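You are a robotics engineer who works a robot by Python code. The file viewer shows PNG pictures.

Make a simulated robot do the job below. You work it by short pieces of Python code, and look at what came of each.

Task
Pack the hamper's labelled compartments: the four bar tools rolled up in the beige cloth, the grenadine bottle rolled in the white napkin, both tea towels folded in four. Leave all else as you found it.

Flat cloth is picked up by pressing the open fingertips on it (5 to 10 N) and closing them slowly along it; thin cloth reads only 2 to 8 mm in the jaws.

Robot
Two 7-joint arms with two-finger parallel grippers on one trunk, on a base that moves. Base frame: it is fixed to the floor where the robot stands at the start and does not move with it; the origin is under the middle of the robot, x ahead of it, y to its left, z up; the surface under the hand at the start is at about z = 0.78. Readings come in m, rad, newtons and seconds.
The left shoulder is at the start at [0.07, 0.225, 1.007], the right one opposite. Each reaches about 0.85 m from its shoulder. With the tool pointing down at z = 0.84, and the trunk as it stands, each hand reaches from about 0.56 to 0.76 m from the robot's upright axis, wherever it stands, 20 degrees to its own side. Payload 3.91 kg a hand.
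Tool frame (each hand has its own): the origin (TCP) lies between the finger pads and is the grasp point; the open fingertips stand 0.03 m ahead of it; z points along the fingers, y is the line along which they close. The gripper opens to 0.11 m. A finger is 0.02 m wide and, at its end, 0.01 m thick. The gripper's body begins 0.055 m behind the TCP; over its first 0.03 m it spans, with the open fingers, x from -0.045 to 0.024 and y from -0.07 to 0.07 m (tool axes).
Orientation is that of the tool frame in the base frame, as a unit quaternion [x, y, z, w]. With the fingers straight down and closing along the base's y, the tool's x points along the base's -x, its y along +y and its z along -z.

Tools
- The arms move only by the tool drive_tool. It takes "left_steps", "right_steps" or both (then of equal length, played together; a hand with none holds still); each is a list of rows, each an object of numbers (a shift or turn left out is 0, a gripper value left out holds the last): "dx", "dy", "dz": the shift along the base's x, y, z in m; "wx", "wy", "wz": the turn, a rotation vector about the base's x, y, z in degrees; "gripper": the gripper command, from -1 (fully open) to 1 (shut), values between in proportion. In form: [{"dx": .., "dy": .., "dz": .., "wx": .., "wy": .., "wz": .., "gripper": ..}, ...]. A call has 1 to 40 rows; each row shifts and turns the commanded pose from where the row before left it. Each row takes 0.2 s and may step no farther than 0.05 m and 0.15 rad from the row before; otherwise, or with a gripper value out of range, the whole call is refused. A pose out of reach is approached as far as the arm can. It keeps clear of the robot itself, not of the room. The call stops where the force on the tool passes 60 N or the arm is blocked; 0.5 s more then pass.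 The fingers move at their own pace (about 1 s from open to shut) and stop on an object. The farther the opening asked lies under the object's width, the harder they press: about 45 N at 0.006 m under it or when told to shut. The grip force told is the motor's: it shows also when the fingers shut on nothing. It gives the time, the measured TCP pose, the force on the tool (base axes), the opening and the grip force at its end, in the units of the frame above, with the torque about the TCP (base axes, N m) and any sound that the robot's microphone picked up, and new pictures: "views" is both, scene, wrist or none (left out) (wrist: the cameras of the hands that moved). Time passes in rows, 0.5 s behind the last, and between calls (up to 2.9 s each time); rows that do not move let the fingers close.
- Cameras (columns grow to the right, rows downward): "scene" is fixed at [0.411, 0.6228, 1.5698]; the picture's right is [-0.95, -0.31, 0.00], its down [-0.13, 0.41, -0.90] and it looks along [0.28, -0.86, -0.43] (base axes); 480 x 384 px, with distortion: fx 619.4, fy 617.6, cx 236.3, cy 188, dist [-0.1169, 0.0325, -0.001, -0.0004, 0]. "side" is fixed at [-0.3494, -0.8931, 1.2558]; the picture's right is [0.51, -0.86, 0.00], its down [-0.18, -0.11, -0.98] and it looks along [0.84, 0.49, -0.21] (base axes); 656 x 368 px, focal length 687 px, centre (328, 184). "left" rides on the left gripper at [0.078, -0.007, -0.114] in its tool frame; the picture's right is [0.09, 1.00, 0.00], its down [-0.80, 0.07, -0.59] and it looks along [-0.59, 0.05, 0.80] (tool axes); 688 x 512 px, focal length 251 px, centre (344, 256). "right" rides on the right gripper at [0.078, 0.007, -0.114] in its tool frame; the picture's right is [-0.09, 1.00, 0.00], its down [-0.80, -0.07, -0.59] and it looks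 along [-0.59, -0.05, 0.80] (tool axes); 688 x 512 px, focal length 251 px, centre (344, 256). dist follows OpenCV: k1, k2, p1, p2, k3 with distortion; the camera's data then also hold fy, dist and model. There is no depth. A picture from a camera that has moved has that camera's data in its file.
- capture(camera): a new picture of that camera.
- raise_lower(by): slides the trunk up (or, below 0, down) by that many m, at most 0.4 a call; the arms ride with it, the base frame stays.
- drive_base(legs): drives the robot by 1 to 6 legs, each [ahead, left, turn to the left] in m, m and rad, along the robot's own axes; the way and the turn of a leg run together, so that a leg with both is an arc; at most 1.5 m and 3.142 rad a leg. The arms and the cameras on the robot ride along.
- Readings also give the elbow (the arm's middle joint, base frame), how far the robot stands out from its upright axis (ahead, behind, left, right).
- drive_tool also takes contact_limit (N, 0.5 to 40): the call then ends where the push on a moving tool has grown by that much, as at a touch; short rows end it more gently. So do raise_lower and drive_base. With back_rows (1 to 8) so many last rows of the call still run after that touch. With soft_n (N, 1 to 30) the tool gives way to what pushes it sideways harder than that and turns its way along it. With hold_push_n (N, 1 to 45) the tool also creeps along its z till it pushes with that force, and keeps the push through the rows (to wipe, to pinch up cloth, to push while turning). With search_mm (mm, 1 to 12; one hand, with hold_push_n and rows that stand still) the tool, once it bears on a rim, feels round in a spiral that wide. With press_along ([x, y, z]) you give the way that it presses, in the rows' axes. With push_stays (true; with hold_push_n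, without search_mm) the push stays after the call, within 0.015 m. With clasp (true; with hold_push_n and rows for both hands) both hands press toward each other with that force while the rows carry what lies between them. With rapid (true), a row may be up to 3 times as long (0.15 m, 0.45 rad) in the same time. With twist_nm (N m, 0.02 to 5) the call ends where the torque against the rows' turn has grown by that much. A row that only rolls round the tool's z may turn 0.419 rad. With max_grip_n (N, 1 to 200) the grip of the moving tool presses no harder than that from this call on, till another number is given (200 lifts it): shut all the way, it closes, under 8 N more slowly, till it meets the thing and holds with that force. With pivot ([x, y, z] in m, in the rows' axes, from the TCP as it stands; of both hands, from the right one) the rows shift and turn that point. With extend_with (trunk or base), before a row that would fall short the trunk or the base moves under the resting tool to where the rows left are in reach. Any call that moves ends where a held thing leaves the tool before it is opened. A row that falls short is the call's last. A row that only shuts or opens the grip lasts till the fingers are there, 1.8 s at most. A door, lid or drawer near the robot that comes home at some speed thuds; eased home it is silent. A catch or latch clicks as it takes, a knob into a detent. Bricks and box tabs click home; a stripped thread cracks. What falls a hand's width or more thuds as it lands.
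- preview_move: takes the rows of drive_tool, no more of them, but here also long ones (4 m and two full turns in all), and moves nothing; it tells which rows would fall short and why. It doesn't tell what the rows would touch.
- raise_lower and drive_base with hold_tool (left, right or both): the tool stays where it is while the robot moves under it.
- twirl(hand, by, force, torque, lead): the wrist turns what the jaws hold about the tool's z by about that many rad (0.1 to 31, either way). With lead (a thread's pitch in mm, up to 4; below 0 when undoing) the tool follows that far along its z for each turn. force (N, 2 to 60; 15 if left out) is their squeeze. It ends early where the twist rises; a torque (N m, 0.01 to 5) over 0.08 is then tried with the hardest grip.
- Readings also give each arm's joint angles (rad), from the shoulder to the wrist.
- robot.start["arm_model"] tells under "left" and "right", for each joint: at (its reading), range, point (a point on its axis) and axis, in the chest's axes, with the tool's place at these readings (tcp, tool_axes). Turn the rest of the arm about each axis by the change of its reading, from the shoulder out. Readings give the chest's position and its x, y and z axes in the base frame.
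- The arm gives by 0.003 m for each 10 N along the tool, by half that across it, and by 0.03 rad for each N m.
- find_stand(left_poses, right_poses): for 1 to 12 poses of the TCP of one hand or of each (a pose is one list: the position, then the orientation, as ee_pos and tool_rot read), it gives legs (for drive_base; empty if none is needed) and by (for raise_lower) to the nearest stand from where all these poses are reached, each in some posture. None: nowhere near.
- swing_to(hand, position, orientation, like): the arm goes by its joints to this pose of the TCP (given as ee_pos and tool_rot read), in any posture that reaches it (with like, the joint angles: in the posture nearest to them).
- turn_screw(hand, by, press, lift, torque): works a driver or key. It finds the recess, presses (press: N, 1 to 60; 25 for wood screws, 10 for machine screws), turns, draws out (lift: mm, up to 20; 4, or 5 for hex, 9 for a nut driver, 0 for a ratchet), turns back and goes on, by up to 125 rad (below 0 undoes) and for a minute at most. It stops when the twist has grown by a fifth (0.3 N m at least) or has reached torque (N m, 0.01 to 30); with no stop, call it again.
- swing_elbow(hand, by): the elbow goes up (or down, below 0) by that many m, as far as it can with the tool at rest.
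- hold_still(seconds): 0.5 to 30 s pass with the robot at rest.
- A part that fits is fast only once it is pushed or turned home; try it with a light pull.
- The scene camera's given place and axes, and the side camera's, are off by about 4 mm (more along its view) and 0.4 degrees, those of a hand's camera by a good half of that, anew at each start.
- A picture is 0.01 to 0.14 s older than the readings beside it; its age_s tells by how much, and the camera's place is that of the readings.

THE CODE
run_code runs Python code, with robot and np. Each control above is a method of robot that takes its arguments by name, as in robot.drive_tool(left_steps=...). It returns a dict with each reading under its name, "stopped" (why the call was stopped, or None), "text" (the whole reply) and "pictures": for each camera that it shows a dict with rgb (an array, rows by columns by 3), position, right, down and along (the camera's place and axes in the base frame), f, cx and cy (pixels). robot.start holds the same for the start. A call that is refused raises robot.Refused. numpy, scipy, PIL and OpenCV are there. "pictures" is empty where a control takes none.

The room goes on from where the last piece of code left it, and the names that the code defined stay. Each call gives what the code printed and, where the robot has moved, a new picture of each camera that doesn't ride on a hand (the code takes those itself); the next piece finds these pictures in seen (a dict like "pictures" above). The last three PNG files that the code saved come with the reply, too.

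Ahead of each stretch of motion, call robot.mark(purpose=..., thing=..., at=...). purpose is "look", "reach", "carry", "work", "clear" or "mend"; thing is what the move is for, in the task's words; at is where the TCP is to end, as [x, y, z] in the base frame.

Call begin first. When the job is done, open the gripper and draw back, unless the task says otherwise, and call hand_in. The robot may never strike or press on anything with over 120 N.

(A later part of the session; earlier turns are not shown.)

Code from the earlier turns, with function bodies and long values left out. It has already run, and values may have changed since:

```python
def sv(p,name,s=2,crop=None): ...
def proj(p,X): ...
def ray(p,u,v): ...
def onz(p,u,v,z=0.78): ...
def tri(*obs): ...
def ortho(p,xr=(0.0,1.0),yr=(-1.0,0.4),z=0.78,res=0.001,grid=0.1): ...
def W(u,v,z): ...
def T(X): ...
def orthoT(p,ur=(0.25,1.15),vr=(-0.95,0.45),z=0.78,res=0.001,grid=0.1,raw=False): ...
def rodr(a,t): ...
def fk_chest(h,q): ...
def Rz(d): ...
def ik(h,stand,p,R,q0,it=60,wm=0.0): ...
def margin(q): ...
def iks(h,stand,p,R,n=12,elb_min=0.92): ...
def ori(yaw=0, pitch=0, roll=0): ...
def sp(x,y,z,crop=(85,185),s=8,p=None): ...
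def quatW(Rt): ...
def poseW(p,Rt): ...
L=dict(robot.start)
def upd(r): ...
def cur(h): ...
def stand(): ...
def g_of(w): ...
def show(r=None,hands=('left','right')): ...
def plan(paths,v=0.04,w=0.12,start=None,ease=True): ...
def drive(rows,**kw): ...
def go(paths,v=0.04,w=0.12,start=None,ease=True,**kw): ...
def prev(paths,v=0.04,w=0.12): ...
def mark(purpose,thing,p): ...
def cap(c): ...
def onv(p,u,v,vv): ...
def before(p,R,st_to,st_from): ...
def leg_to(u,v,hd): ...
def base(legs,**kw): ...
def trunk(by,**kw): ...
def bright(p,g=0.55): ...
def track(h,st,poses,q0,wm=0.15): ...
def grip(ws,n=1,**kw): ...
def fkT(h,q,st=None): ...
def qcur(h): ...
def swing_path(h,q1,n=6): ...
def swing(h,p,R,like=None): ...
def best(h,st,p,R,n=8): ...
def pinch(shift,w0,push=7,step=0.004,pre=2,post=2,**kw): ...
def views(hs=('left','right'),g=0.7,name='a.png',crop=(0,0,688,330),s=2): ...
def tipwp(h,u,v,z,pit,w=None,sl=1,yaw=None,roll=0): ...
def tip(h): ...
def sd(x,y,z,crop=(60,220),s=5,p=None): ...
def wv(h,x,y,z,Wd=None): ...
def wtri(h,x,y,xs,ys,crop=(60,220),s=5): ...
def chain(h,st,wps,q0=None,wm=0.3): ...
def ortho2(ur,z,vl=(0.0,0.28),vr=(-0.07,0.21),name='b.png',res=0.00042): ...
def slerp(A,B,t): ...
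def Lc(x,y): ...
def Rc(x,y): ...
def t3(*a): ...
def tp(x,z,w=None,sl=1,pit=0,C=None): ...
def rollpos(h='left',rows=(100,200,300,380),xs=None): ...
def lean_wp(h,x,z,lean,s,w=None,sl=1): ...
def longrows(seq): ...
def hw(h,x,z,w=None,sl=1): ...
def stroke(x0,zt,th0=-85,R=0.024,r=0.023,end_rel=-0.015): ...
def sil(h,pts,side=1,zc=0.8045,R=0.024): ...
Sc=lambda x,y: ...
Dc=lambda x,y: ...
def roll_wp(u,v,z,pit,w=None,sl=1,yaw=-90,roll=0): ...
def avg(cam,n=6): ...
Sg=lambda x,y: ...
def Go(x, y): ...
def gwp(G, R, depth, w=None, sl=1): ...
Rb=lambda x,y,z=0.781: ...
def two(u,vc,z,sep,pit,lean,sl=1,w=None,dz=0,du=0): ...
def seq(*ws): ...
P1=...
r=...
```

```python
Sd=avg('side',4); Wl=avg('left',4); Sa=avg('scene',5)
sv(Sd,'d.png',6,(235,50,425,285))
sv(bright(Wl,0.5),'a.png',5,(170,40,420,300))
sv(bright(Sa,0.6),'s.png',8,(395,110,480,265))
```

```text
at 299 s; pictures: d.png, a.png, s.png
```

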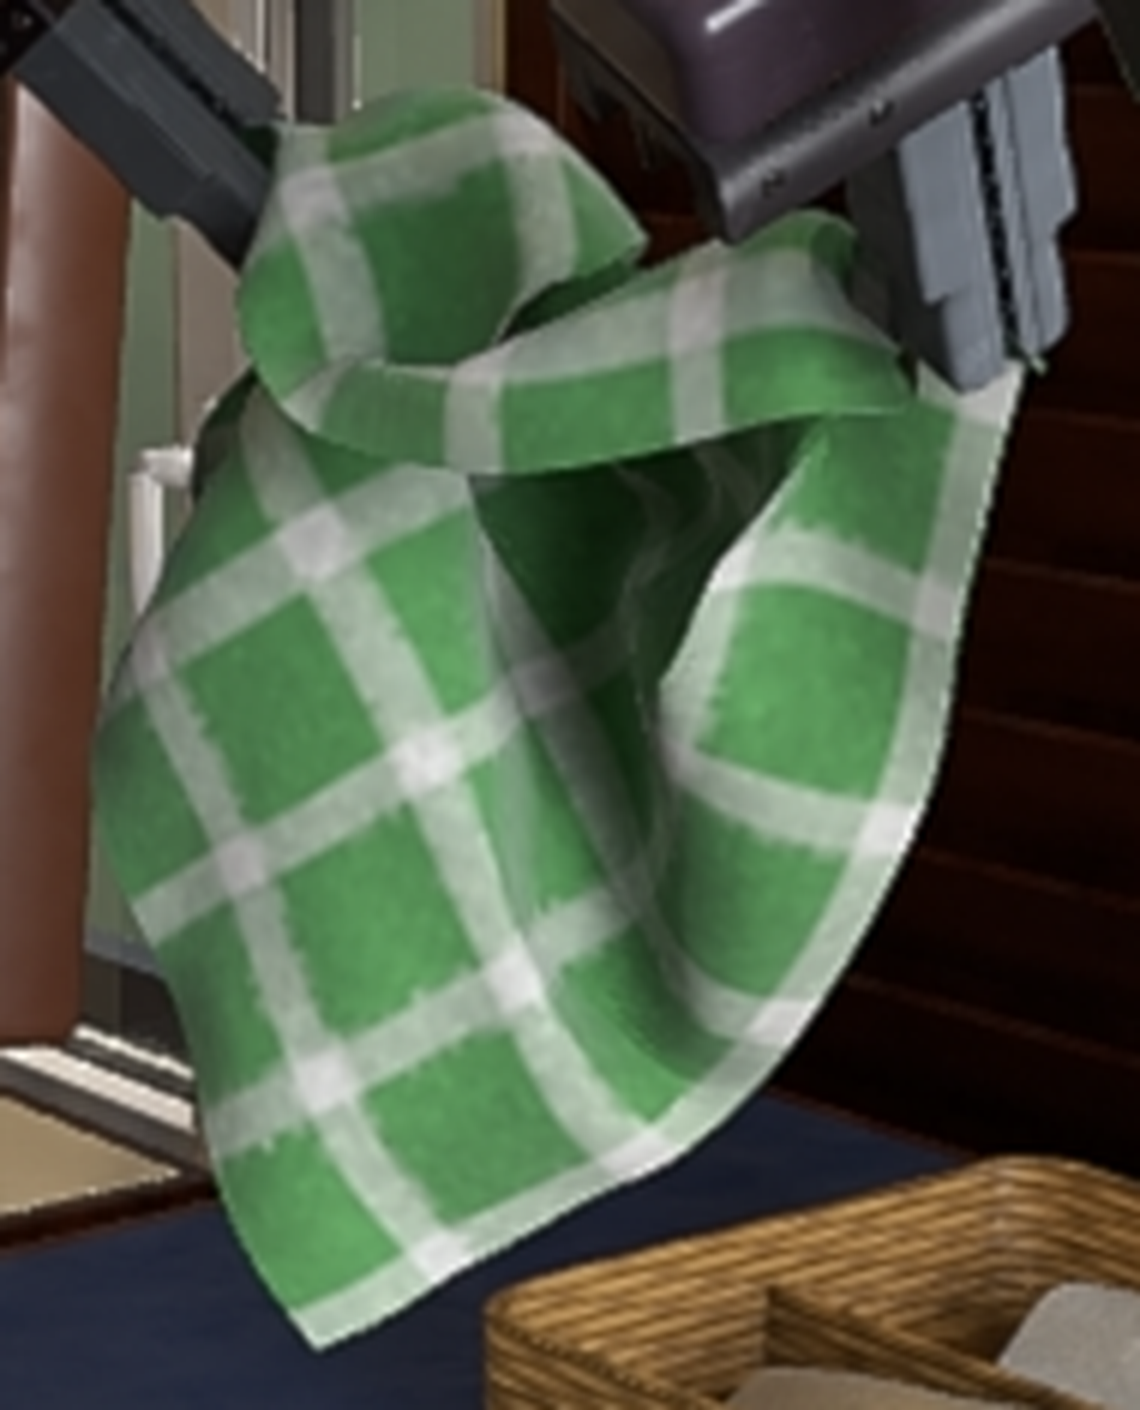

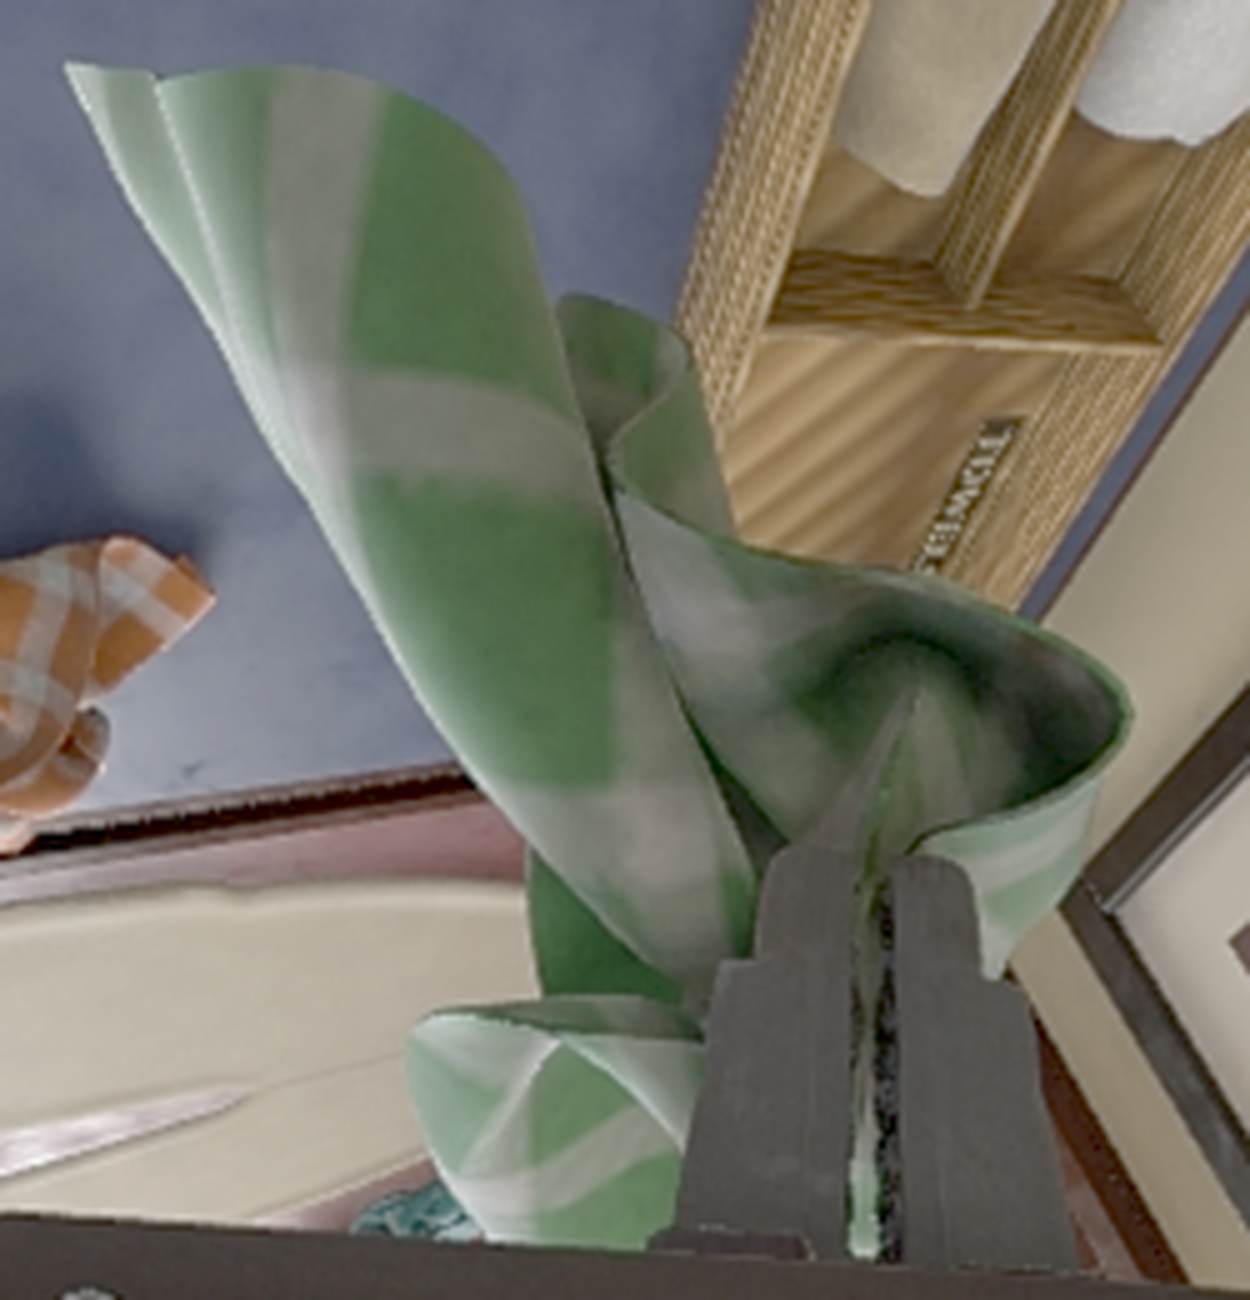

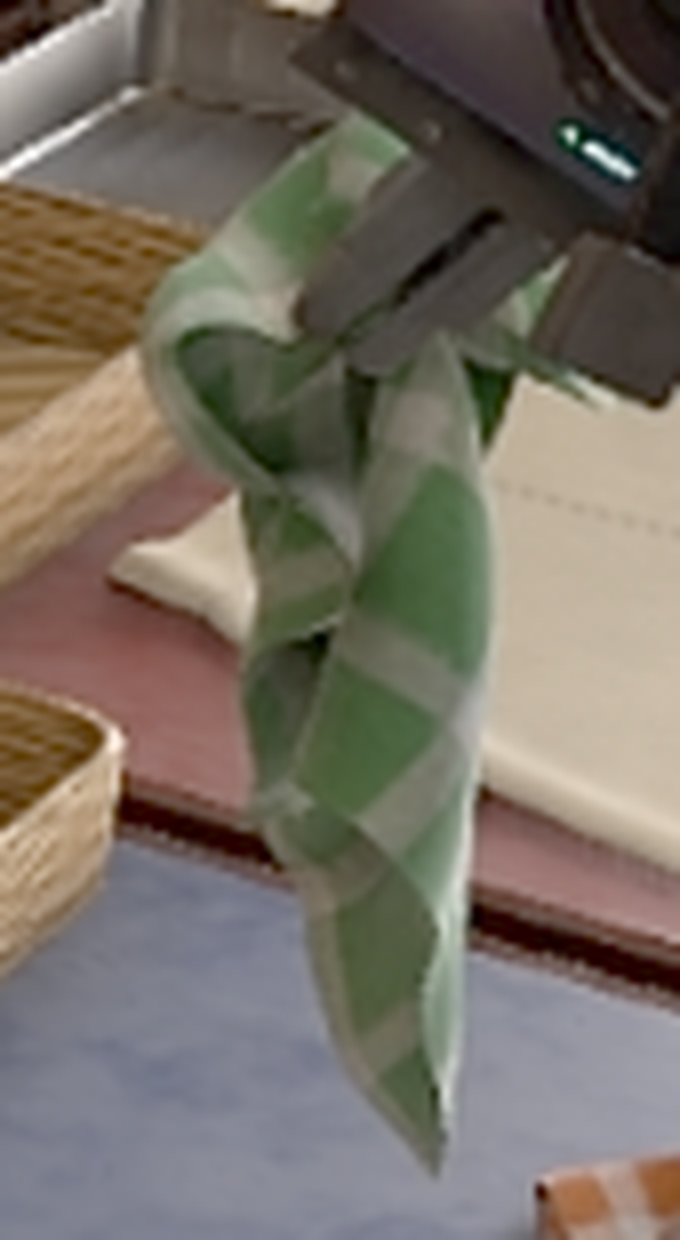

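```python
P1=seq(two(0.495,-0.35,1.19,0.278,35,30,2))
r=prev(P1)
if 'every row' in r['text']:
    mark('work','green tea towel',P1['left'][-1][0])
    r=go(P1)
    Wv=views(); S=cap('scene'); Sd=cap('side')
    sv(bright(S,0.6),'s.png',6,(380,100,480,290)); sv(Sd,'d.png',4,(200,30,480,330))
```

```text
rows 4
every row is in reach
left p [ 0.484 -0.204  1.204] z [ 0.578 -0.412 -0.704] y [0.816 0.291 0.5  ] F [-1.3 -5.3  0.1] w 0.0032 g 44.7 q [ 0.64  1.3  -0.38  2.41 -1.16 -0.21  1.08] elb [0.175 0.128 1.297]
right p [ 0.483 -0.496  1.206] z [ 0.575  0.411 -0.707] y [-0.818  0.284 -0.5  ] F [-3.1  4.5  0.3] w 0.0021 g 45.3 q [ 1.17  1.09 -0.93  2.41 -1.23 -0.36  1.3 ] elb [ 0.249 -0.868  1.309]
stand [ 0.041 -0.383  0.118  1.357] t 300.1
  >> left joints allow a turn about the tool's z of: [4.014, -1.92] | right joints allow a turn about the tool's z of: [1.745, -4.363]
at 301 s; pictures: scene, side, a.png, s.png, d.png
```

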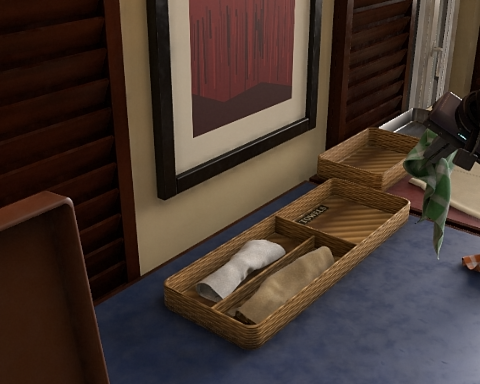

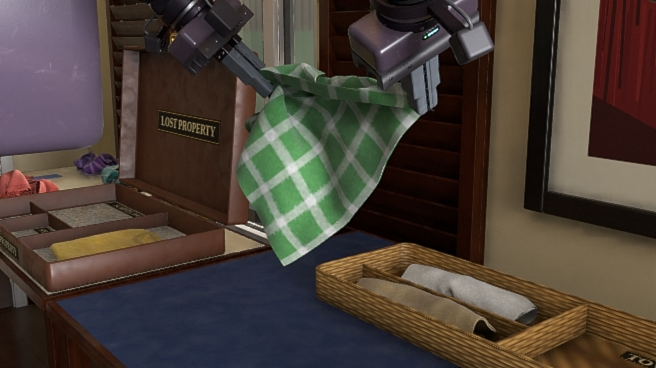

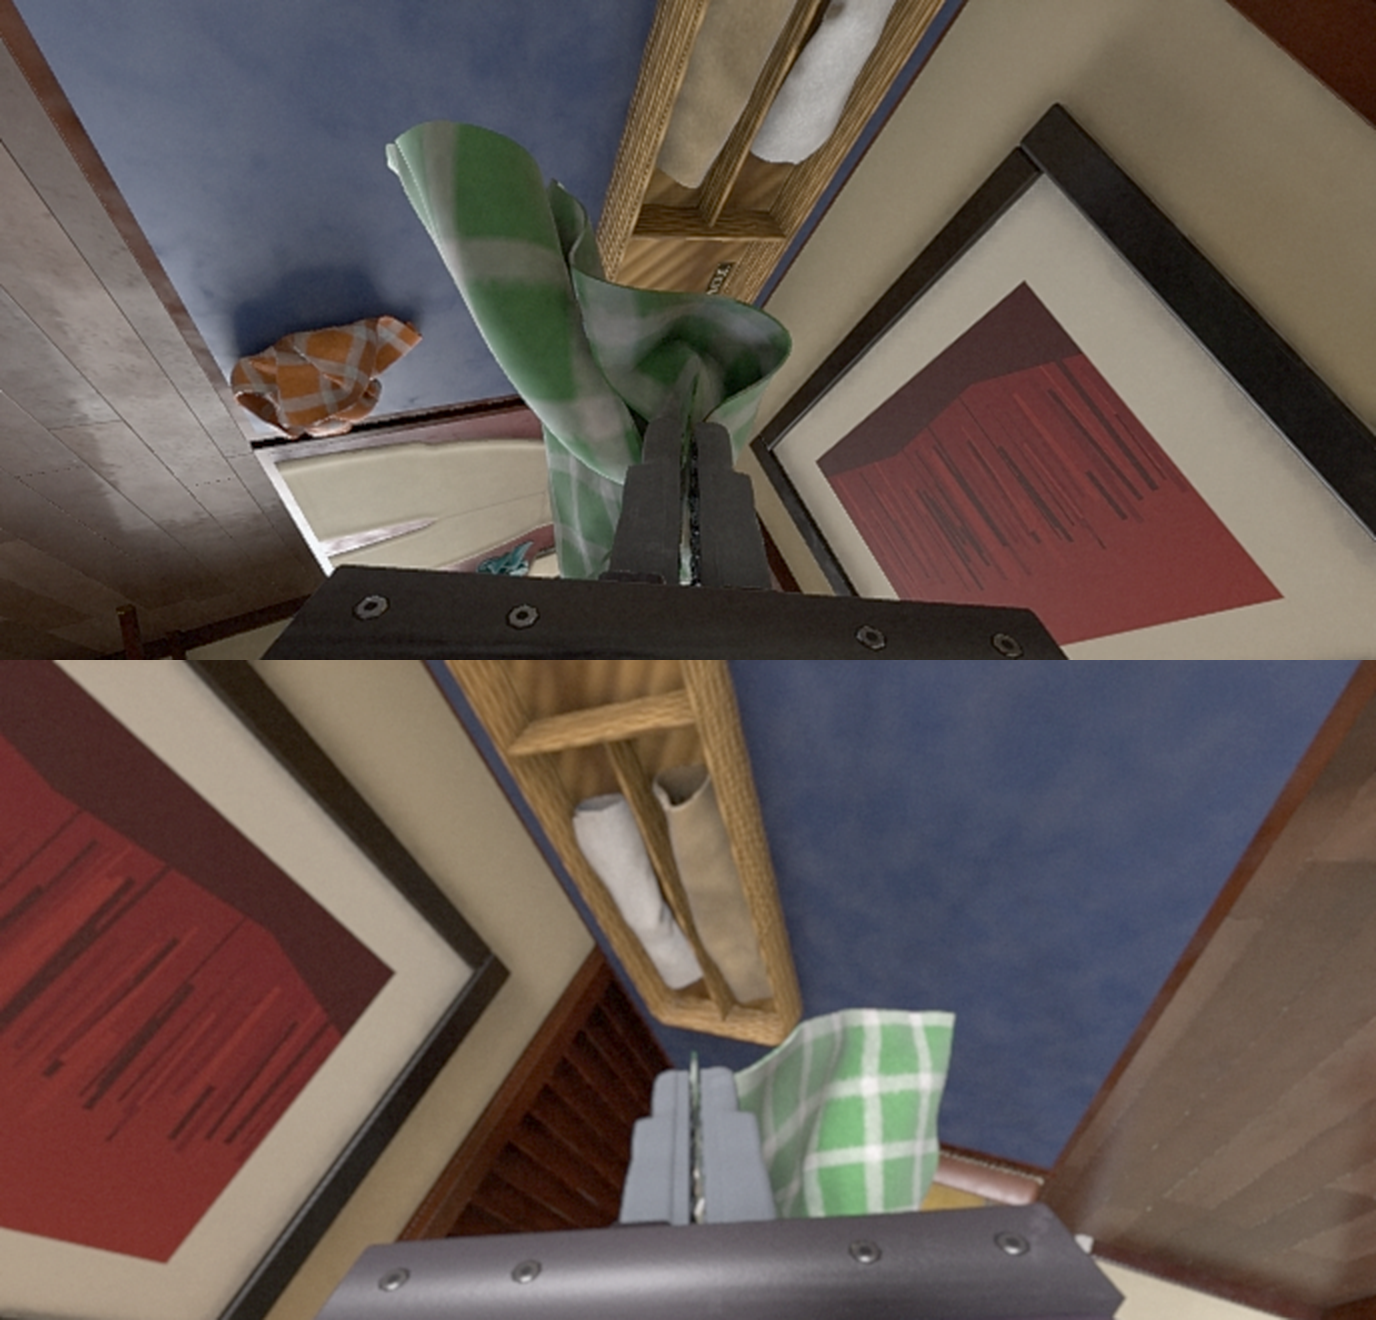

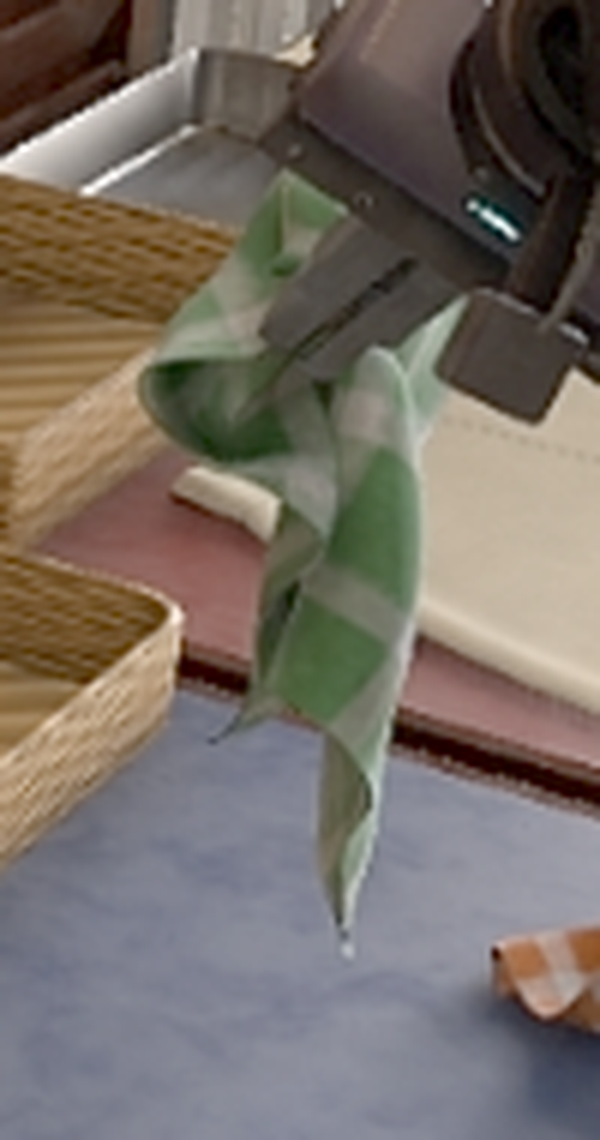

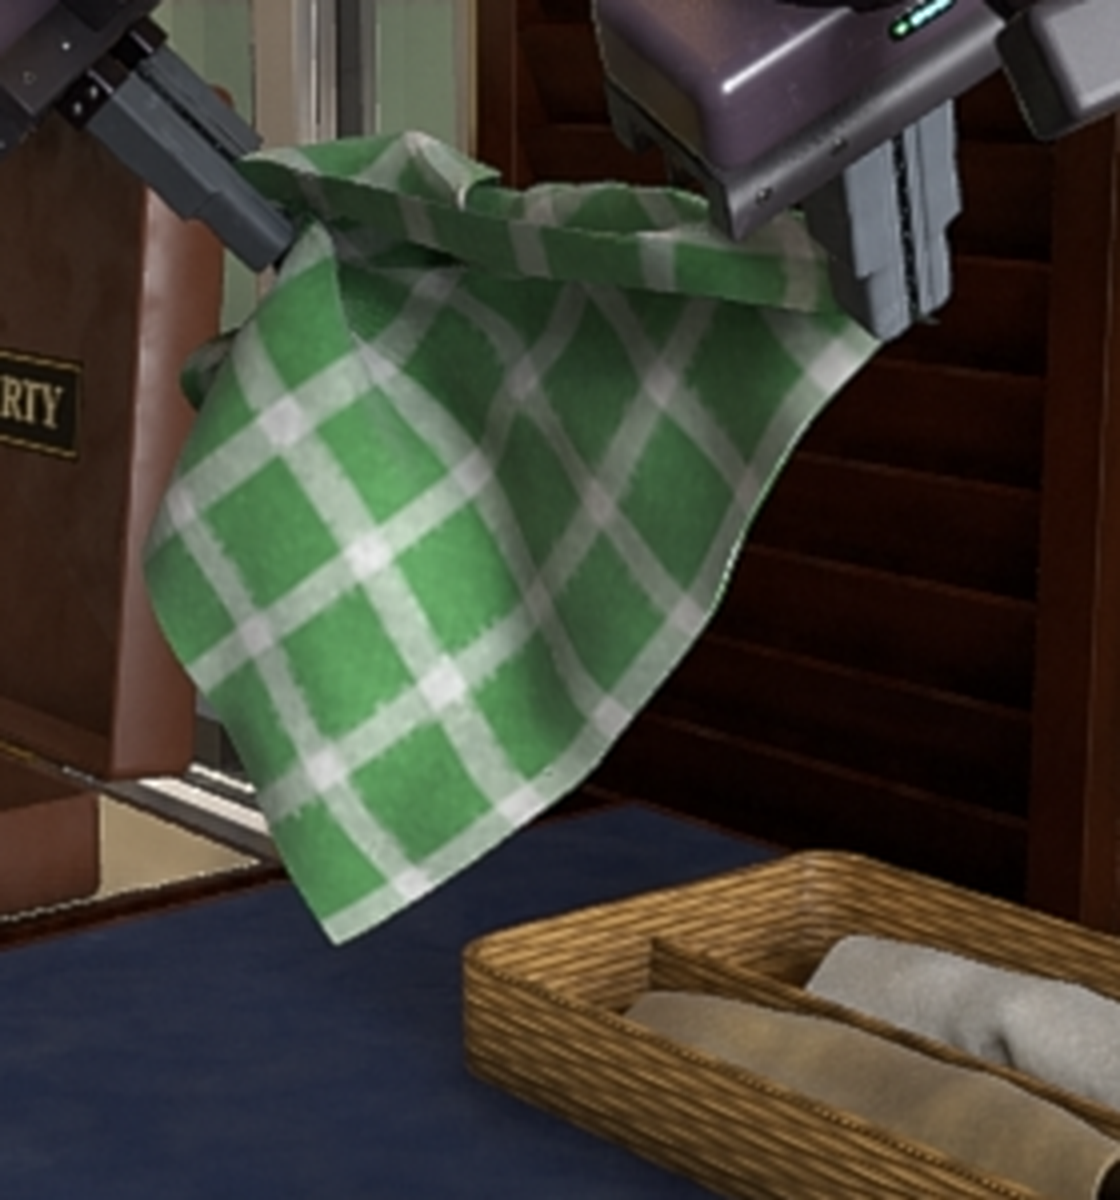

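```python
print('D',t3((Sd,200+335/4,30+942/4),(S,380+345/6,100+952/6),(Wv['right'],955/2,(1012-660)/2)))
print('E?',t3((S,380+210/6,100+742/6),(Wv['left'],555/2,180/2)))
print(tip('left'),tip('right'))
P1=seq(two(0.46,-0.35,1.10,0.268,33,30),two(0.455,-0.35,1.035,0.268,30,28),two(0.50,-0.35,0.97,0.268,26,25,1.3),two(0.56,-0.35,0.915,0.268,22,20,1.3),two(0.615,-0.35,0.865,0.268,18,15,1.3))
r=prev(P1)
```

```text
D (array([ 0.476, -0.272,  0.96 ]), array([0.005, 0.007, 0.006]))
E? (array([ 0.52 , -0.232,  1.041]), array([0.002, 0.002]))
[ 0.502 -0.216  1.183] [ 0.5   -0.484  1.184]
rows 14
every row is in reach
at 302 s; pictures: scene, side
```

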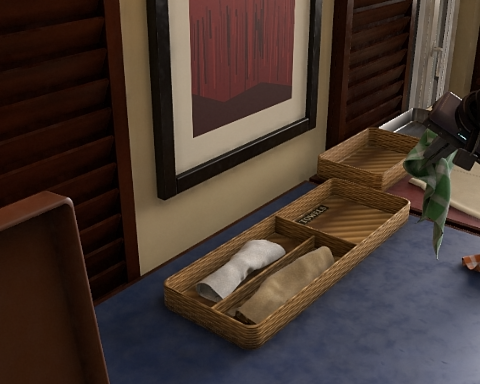

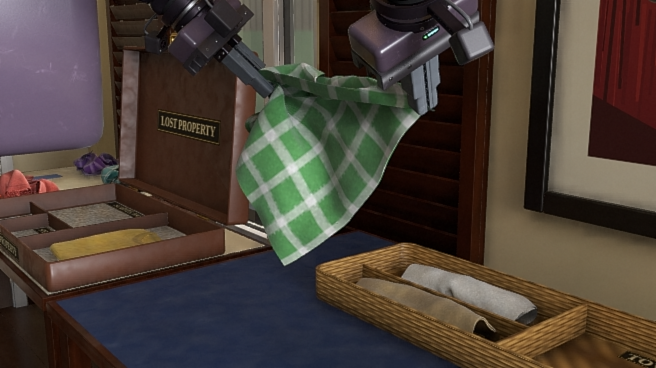

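```python
P1=seq(two(0.455,-0.35,1.10,0.265,32,30),two(0.445,-0.35,1.03,0.265,30,28),two(0.495,-0.35,0.985,0.265,26,25,1.3),two(0.56,-0.35,0.925,0.265,22,20,1.3),two(0.622,-0.35,0.865,0.265,18,15,1.3))
r=prev(P1)
if 'every row' in r['text']:
    mark('mend','green tea towel',P1['left'][-1][0])
    r=go(P1)
    Wv=views(); S=cap('scene'); Sd=cap('side')
    sv(bright(S,0.6),'s.png',6,(310,200,480,370))
```

```text
rows 15
every row is in reach
left p [ 0.615 -0.211  0.884] z [ 0.311 -0.244 -0.919] y [0.95  0.08  0.301] F [-1.1 -2.1 -0.4] w 0.0032 g 44.9 q [ 0.67  0.6  -0.88  1.26 -0.94 -0.51  0.13] elb [ 0.277 -0.004  1.164]
right p [ 0.614 -0.489  0.885] z [ 0.315  0.247 -0.916] y [-0.949  0.083 -0.304] F [-1.9  1.9  0.1] w 0.0021 g 44.9 q [ 0.92  0.54 -1.29  1.27 -0.84 -0.42  0.42] elb [ 0.321 -0.746  1.198]
stand [ 0.042 -0.384  0.118  1.357] t 305.1
  >> left joints allow a turn about the tool's z of: [4.014, -4.363] | right joints allow a turn about the tool's z of: [4.189, -4.189]
at 305 s; pictures: scene, side, a.png, s.png
```

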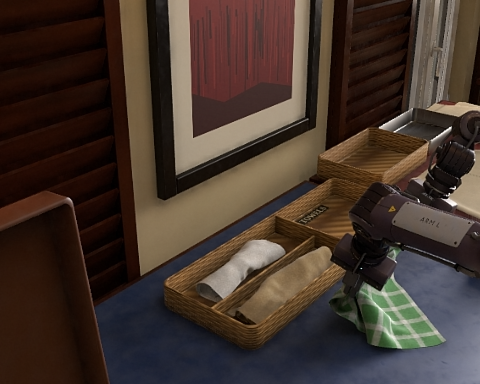

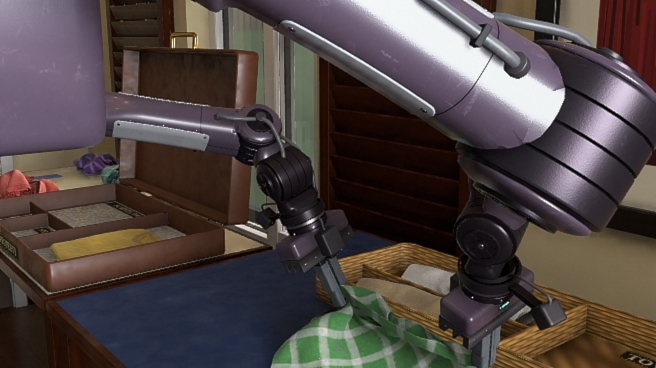

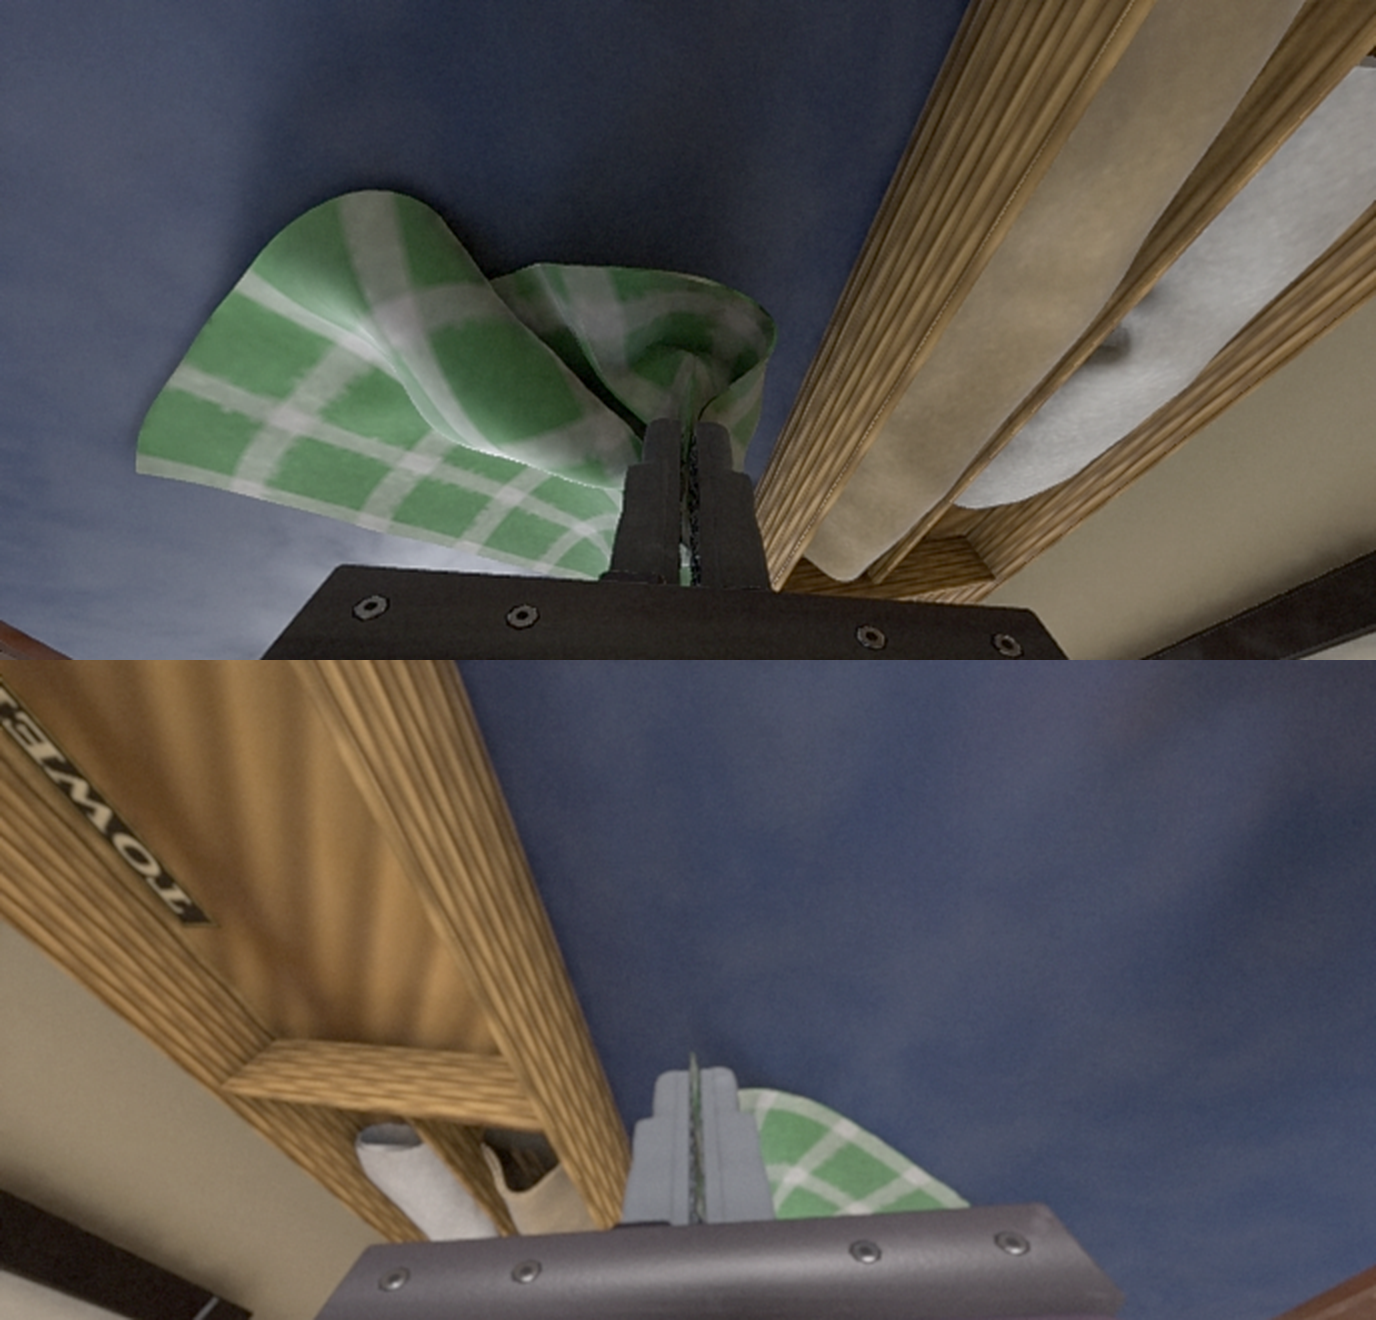

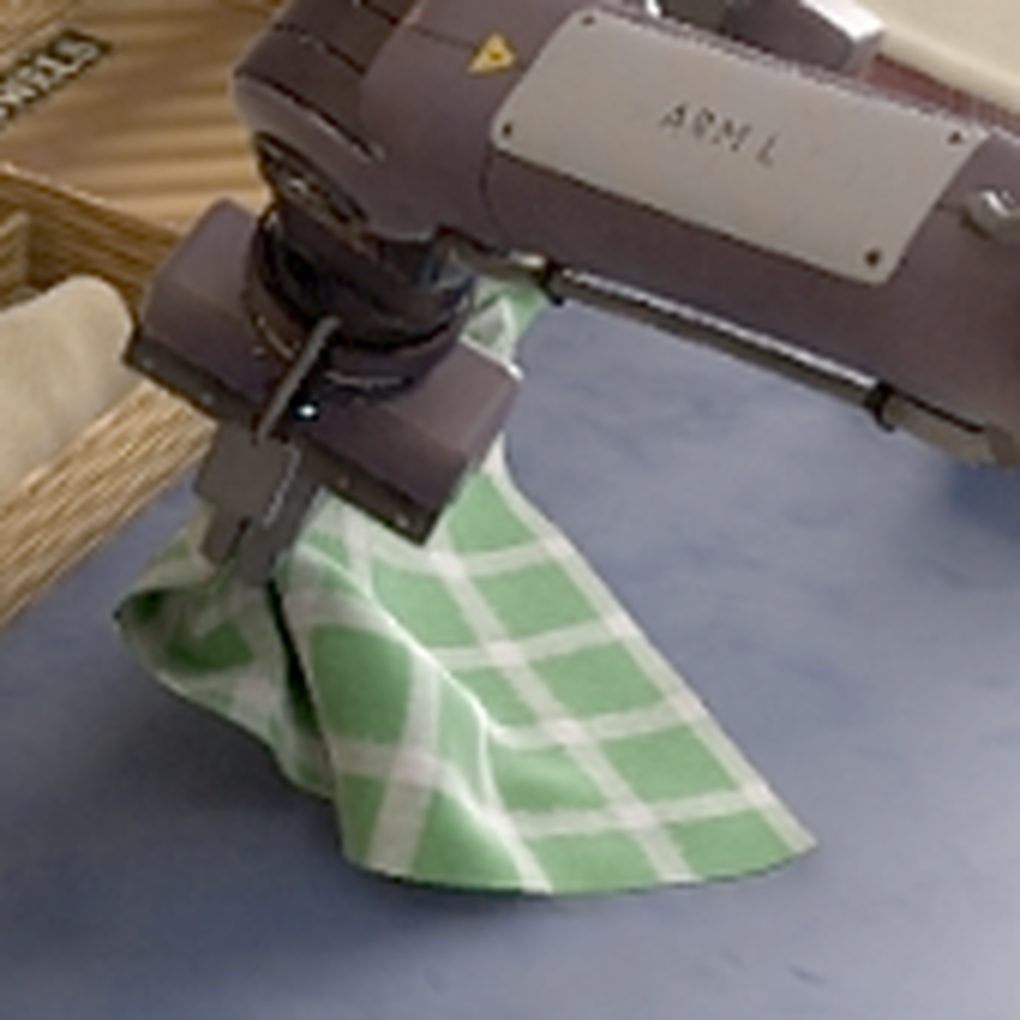

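```python
def corner(h,c,a,b,z=0.781):
    C=wv(h,*c,z); e1=wv(h,*a,z)-C; e2=wv(h,*b,z)-C; e1/=np.linalg.norm(e1); e2/=np.linalg.norm(e2); dg=(e1+e2)/np.linalg.norm(e1+e2)
    ang=np.degrees(np.arctan2(dg[1],dg[0])); print('corner',C.round(4),'edges',[round(np.degrees(np.arctan2(e[1],e[0])),1) for e in (e1,e2)],'diag',round(ang,1)); return C,dg,ang
Dn,dg,ang=corner('left',(136,472),(240,492),(160,392))
Q=Dn+0.022*dg
p0,R0=cur('left')
mark('clear','green tea towel',p0+np.array([-0.03,0.04,0.04]))
r=grip({'left':0.04},n=2)
pl=[(p0+np.array([-0.01,0.03,0.03]),R0,None,1.3),tipwp('left',0.53,-0.205,0.895,10,0.035,yaw=(ang-90)/2,roll=-10),tipwp('left',Q[0]+0.005,Q[1]+0.008,0.83,3,0.03,yaw=ang)]
r=prev({'left':pl})
```

```text
corner [ 0.428 -0.287  0.781] edges [np.float64(-31.5), np.float64(54.7)] diag 11.6
left p [ 0.615 -0.211  0.883] z [ 0.31  -0.245 -0.919] y [0.951 0.081 0.299] F [-0.5 -1.2  1.5] w 0.0399 g 0.0 q [ 0.67  0.6  -0.88  1.26 -0.94 -0.51  0.13] elb [ 0.277 -0.004  1.164]
stand [ 0.042 -0.383  0.118  1.357] t 306.2
  >> left joints allow a turn about the tool's z of: [4.014, -4.363]
rows 19
every row is in reach
at 306 s; pictures: scene, side
```

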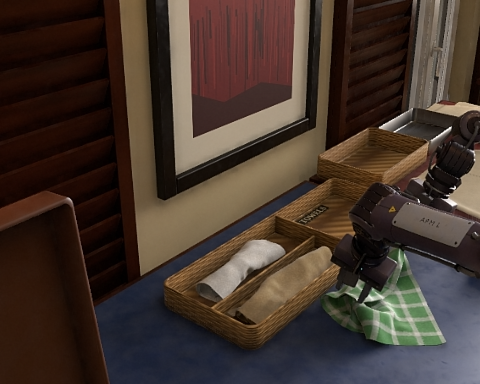

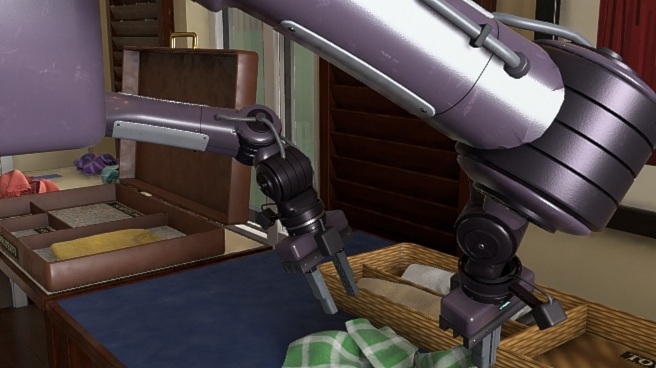

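```python
mark('reach','green tea towel',tipwp('left',Q[0],Q[1],0.7835,0,yaw=ang)[0])
r=go({'left':pl},w=0.14)
Wv=views(); S=cap('scene')
sv(bright(S,0.6),'s.png',6,(310,200,480,370))
```

```text
left p [ 0.452 -0.276  0.861] z [ 0.053  0.004 -0.999] y [-0.199  0.98  -0.006] F [ 0.4 -0.3 -1.4] w 0.0311 g 0.1 q [ 0.7   0.52 -1.18  1.54 -1.36 -0.76  2.54] elb [ 0.287 -0.025  1.157]
stand [ 0.042 -0.384  0.118  1.357] t 310.6
  >> left joints allow a turn about the tool's z of: [6.109, -0.524]
at 311 s; pictures: scene, side, a.png, s.png
```

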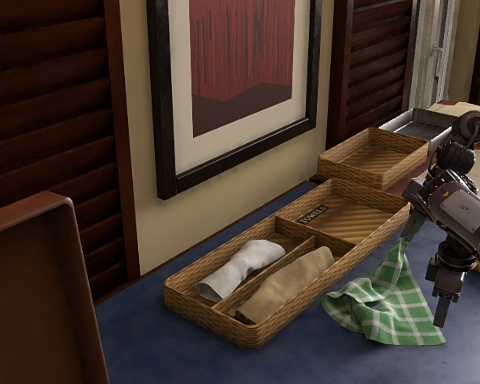

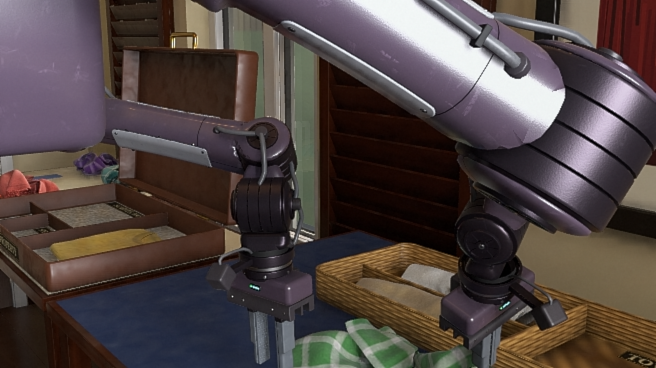

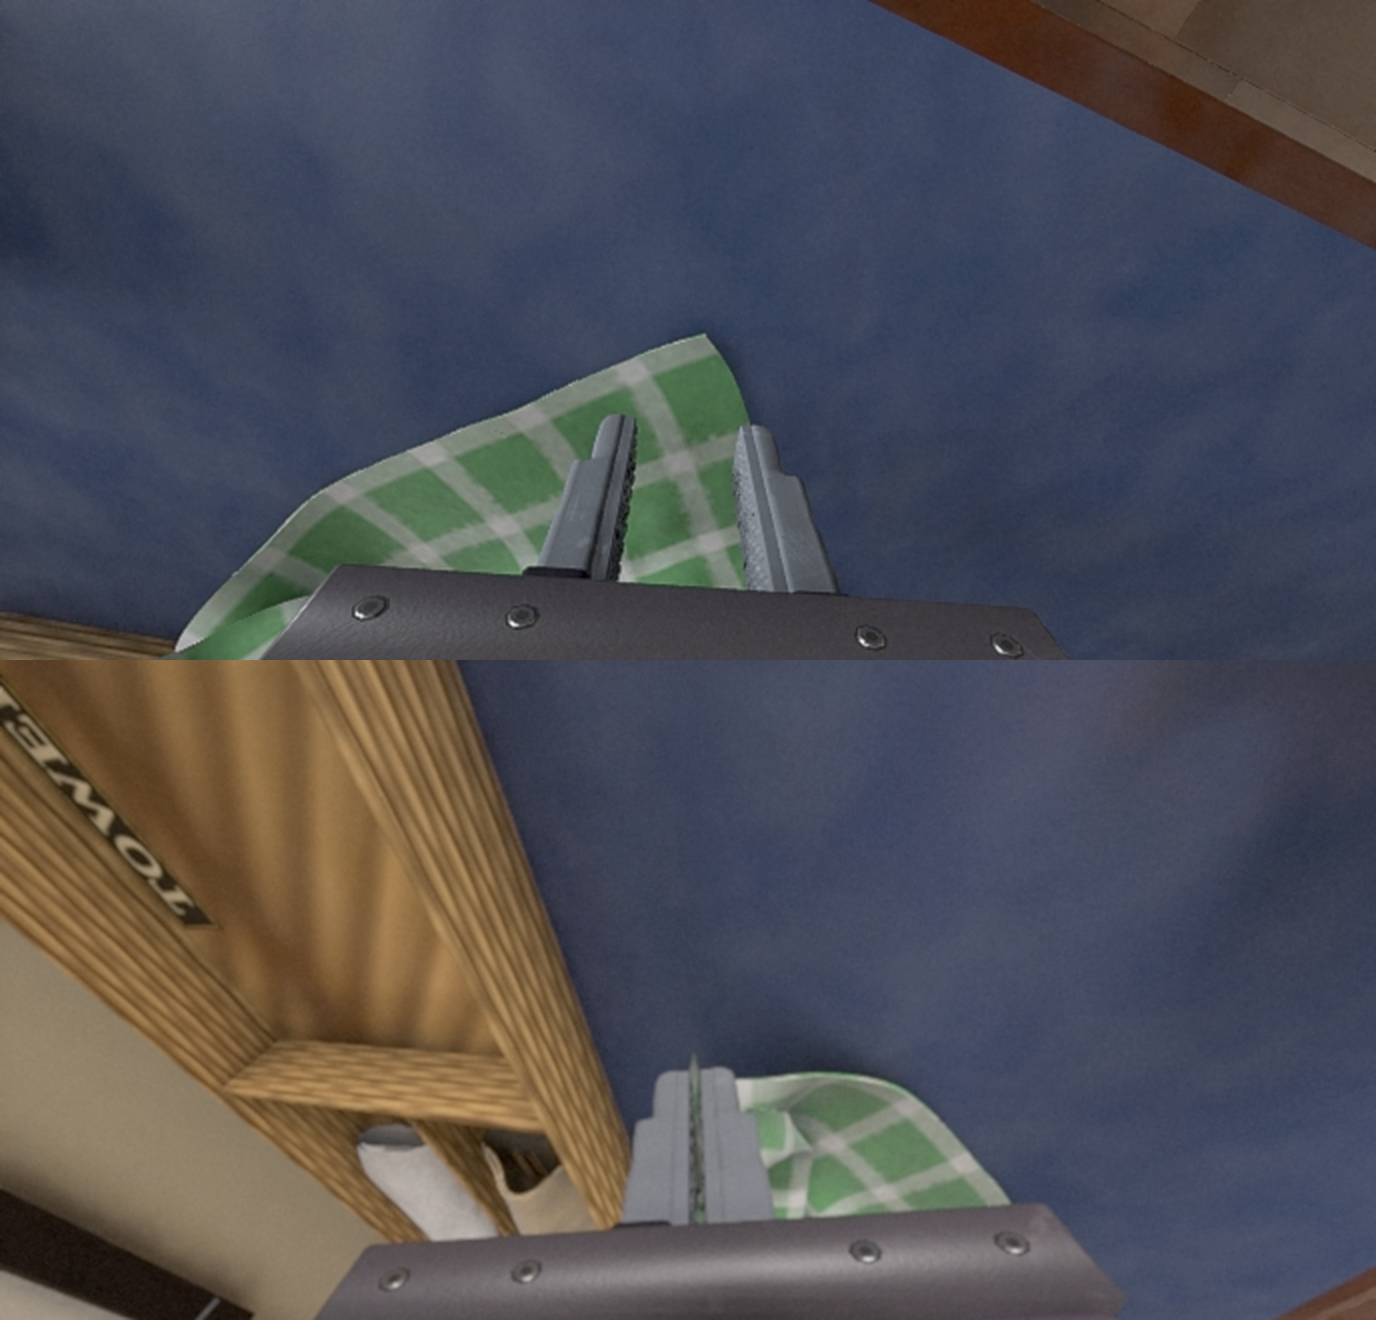

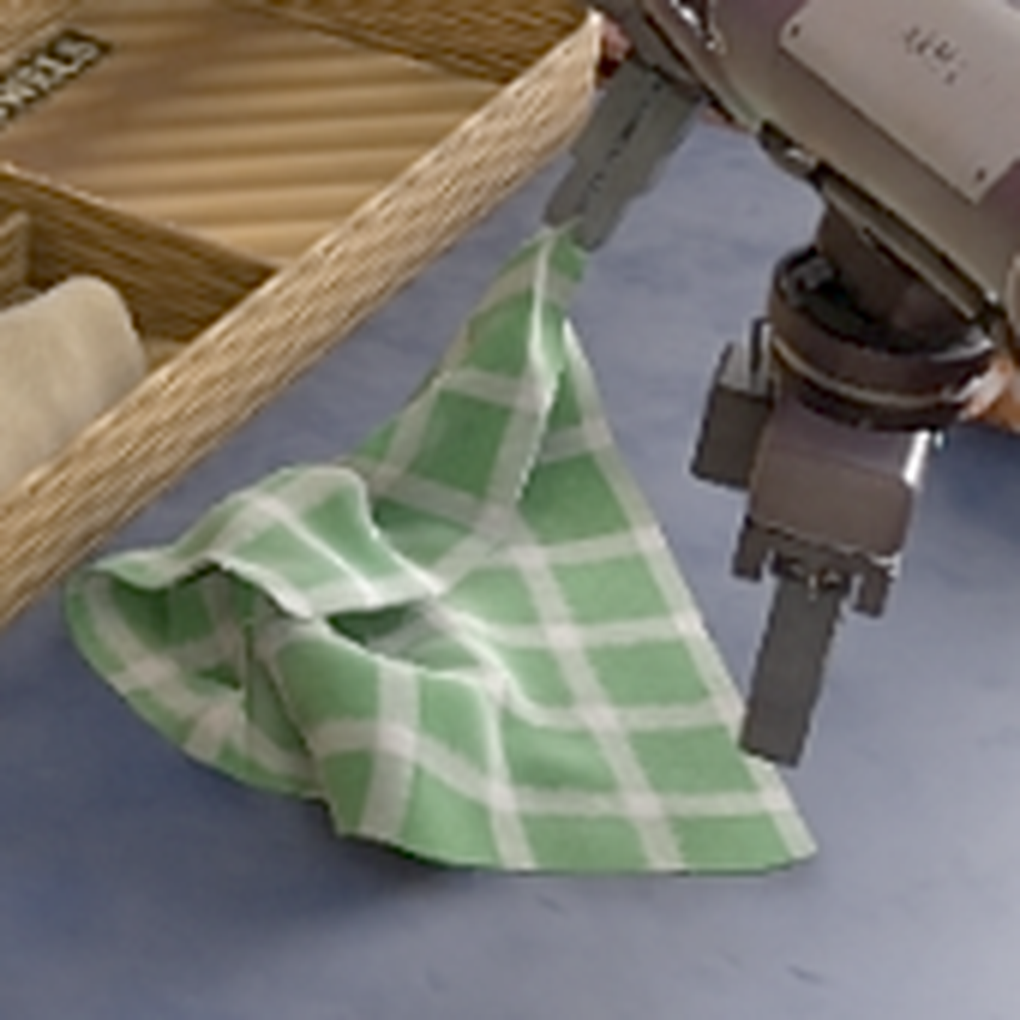

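```python
Dn,dg,ang=corner('left',(706,334),(628,362),(740,388))
cs=[wv('left',*c,0.781) for c in ((633,373),(528,413),(430,455),(345,488))]
print([round(np.linalg.norm(a-b),4) for a,b in zip([Dn]+cs,cs)])
cs=[wv('left',*c,0.781) for c in ((633,373),(680,463),(712,542))]
print([round(np.linalg.norm(a-b),4) for a,b in zip(cs,cs[1:])])
Q=Dn+0.022*dg
r=go({'left':[tipwp('left',Q[0],Q[1],0.797,0,0.03,1.3,yaw=ang),tipwp('left',Q[0],Q[1],0.7835,0,0.03,3,yaw=ang)]})
mark('work','green tea towel',cur('left')[0])
r=pinch({'left':(0,0,0)},0.03,push=8)
Wv=views(('left',))
```

```text
corner [ 0.437 -0.275  0.781] edges [np.float64(-53.4), np.float64(49.6)] diag -1.9
[np.float64(0.0329), np.float64(0.0494), np.float64(0.0535), np.float64(0.0508)]
[np.float64(0.0469), np.float64(0.0514)]
left p [ 0.459 -0.276  0.813] z [-0.008 -0.003 -1.   ] y [ 0.031  1.    -0.003] F [ 0.3 -0.5  0.5] w 0.0311 g 0.1 q [ 0.72  0.46 -1.25  1.34 -1.22 -0.68  2.16] elb [ 0.293 -0.043  1.152]
stand [ 0.042 -0.384  0.118  1.357] t 312.1
  >> left joints allow a turn about the tool's z of: [5.934, -3.491]
left p [ 0.46  -0.276  0.812] z [ 0.003 -0.004 -1.   ] y [ 0.027  1.    -0.004] F [1.5 1.3 8.6] w 0.0 g 34.5 q [ 0.71  0.46 -1.25  1.33 -1.21 -0.68  2.15] elb [ 0.292 -0.043  1.152]
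stand [ 0.041 -0.384  0.118  1.357] t 315.5
  >> left joints allow a turn about the tool's z of: [5.76, -3.491]
at 316 s; pictures: scene, side, a.png
```

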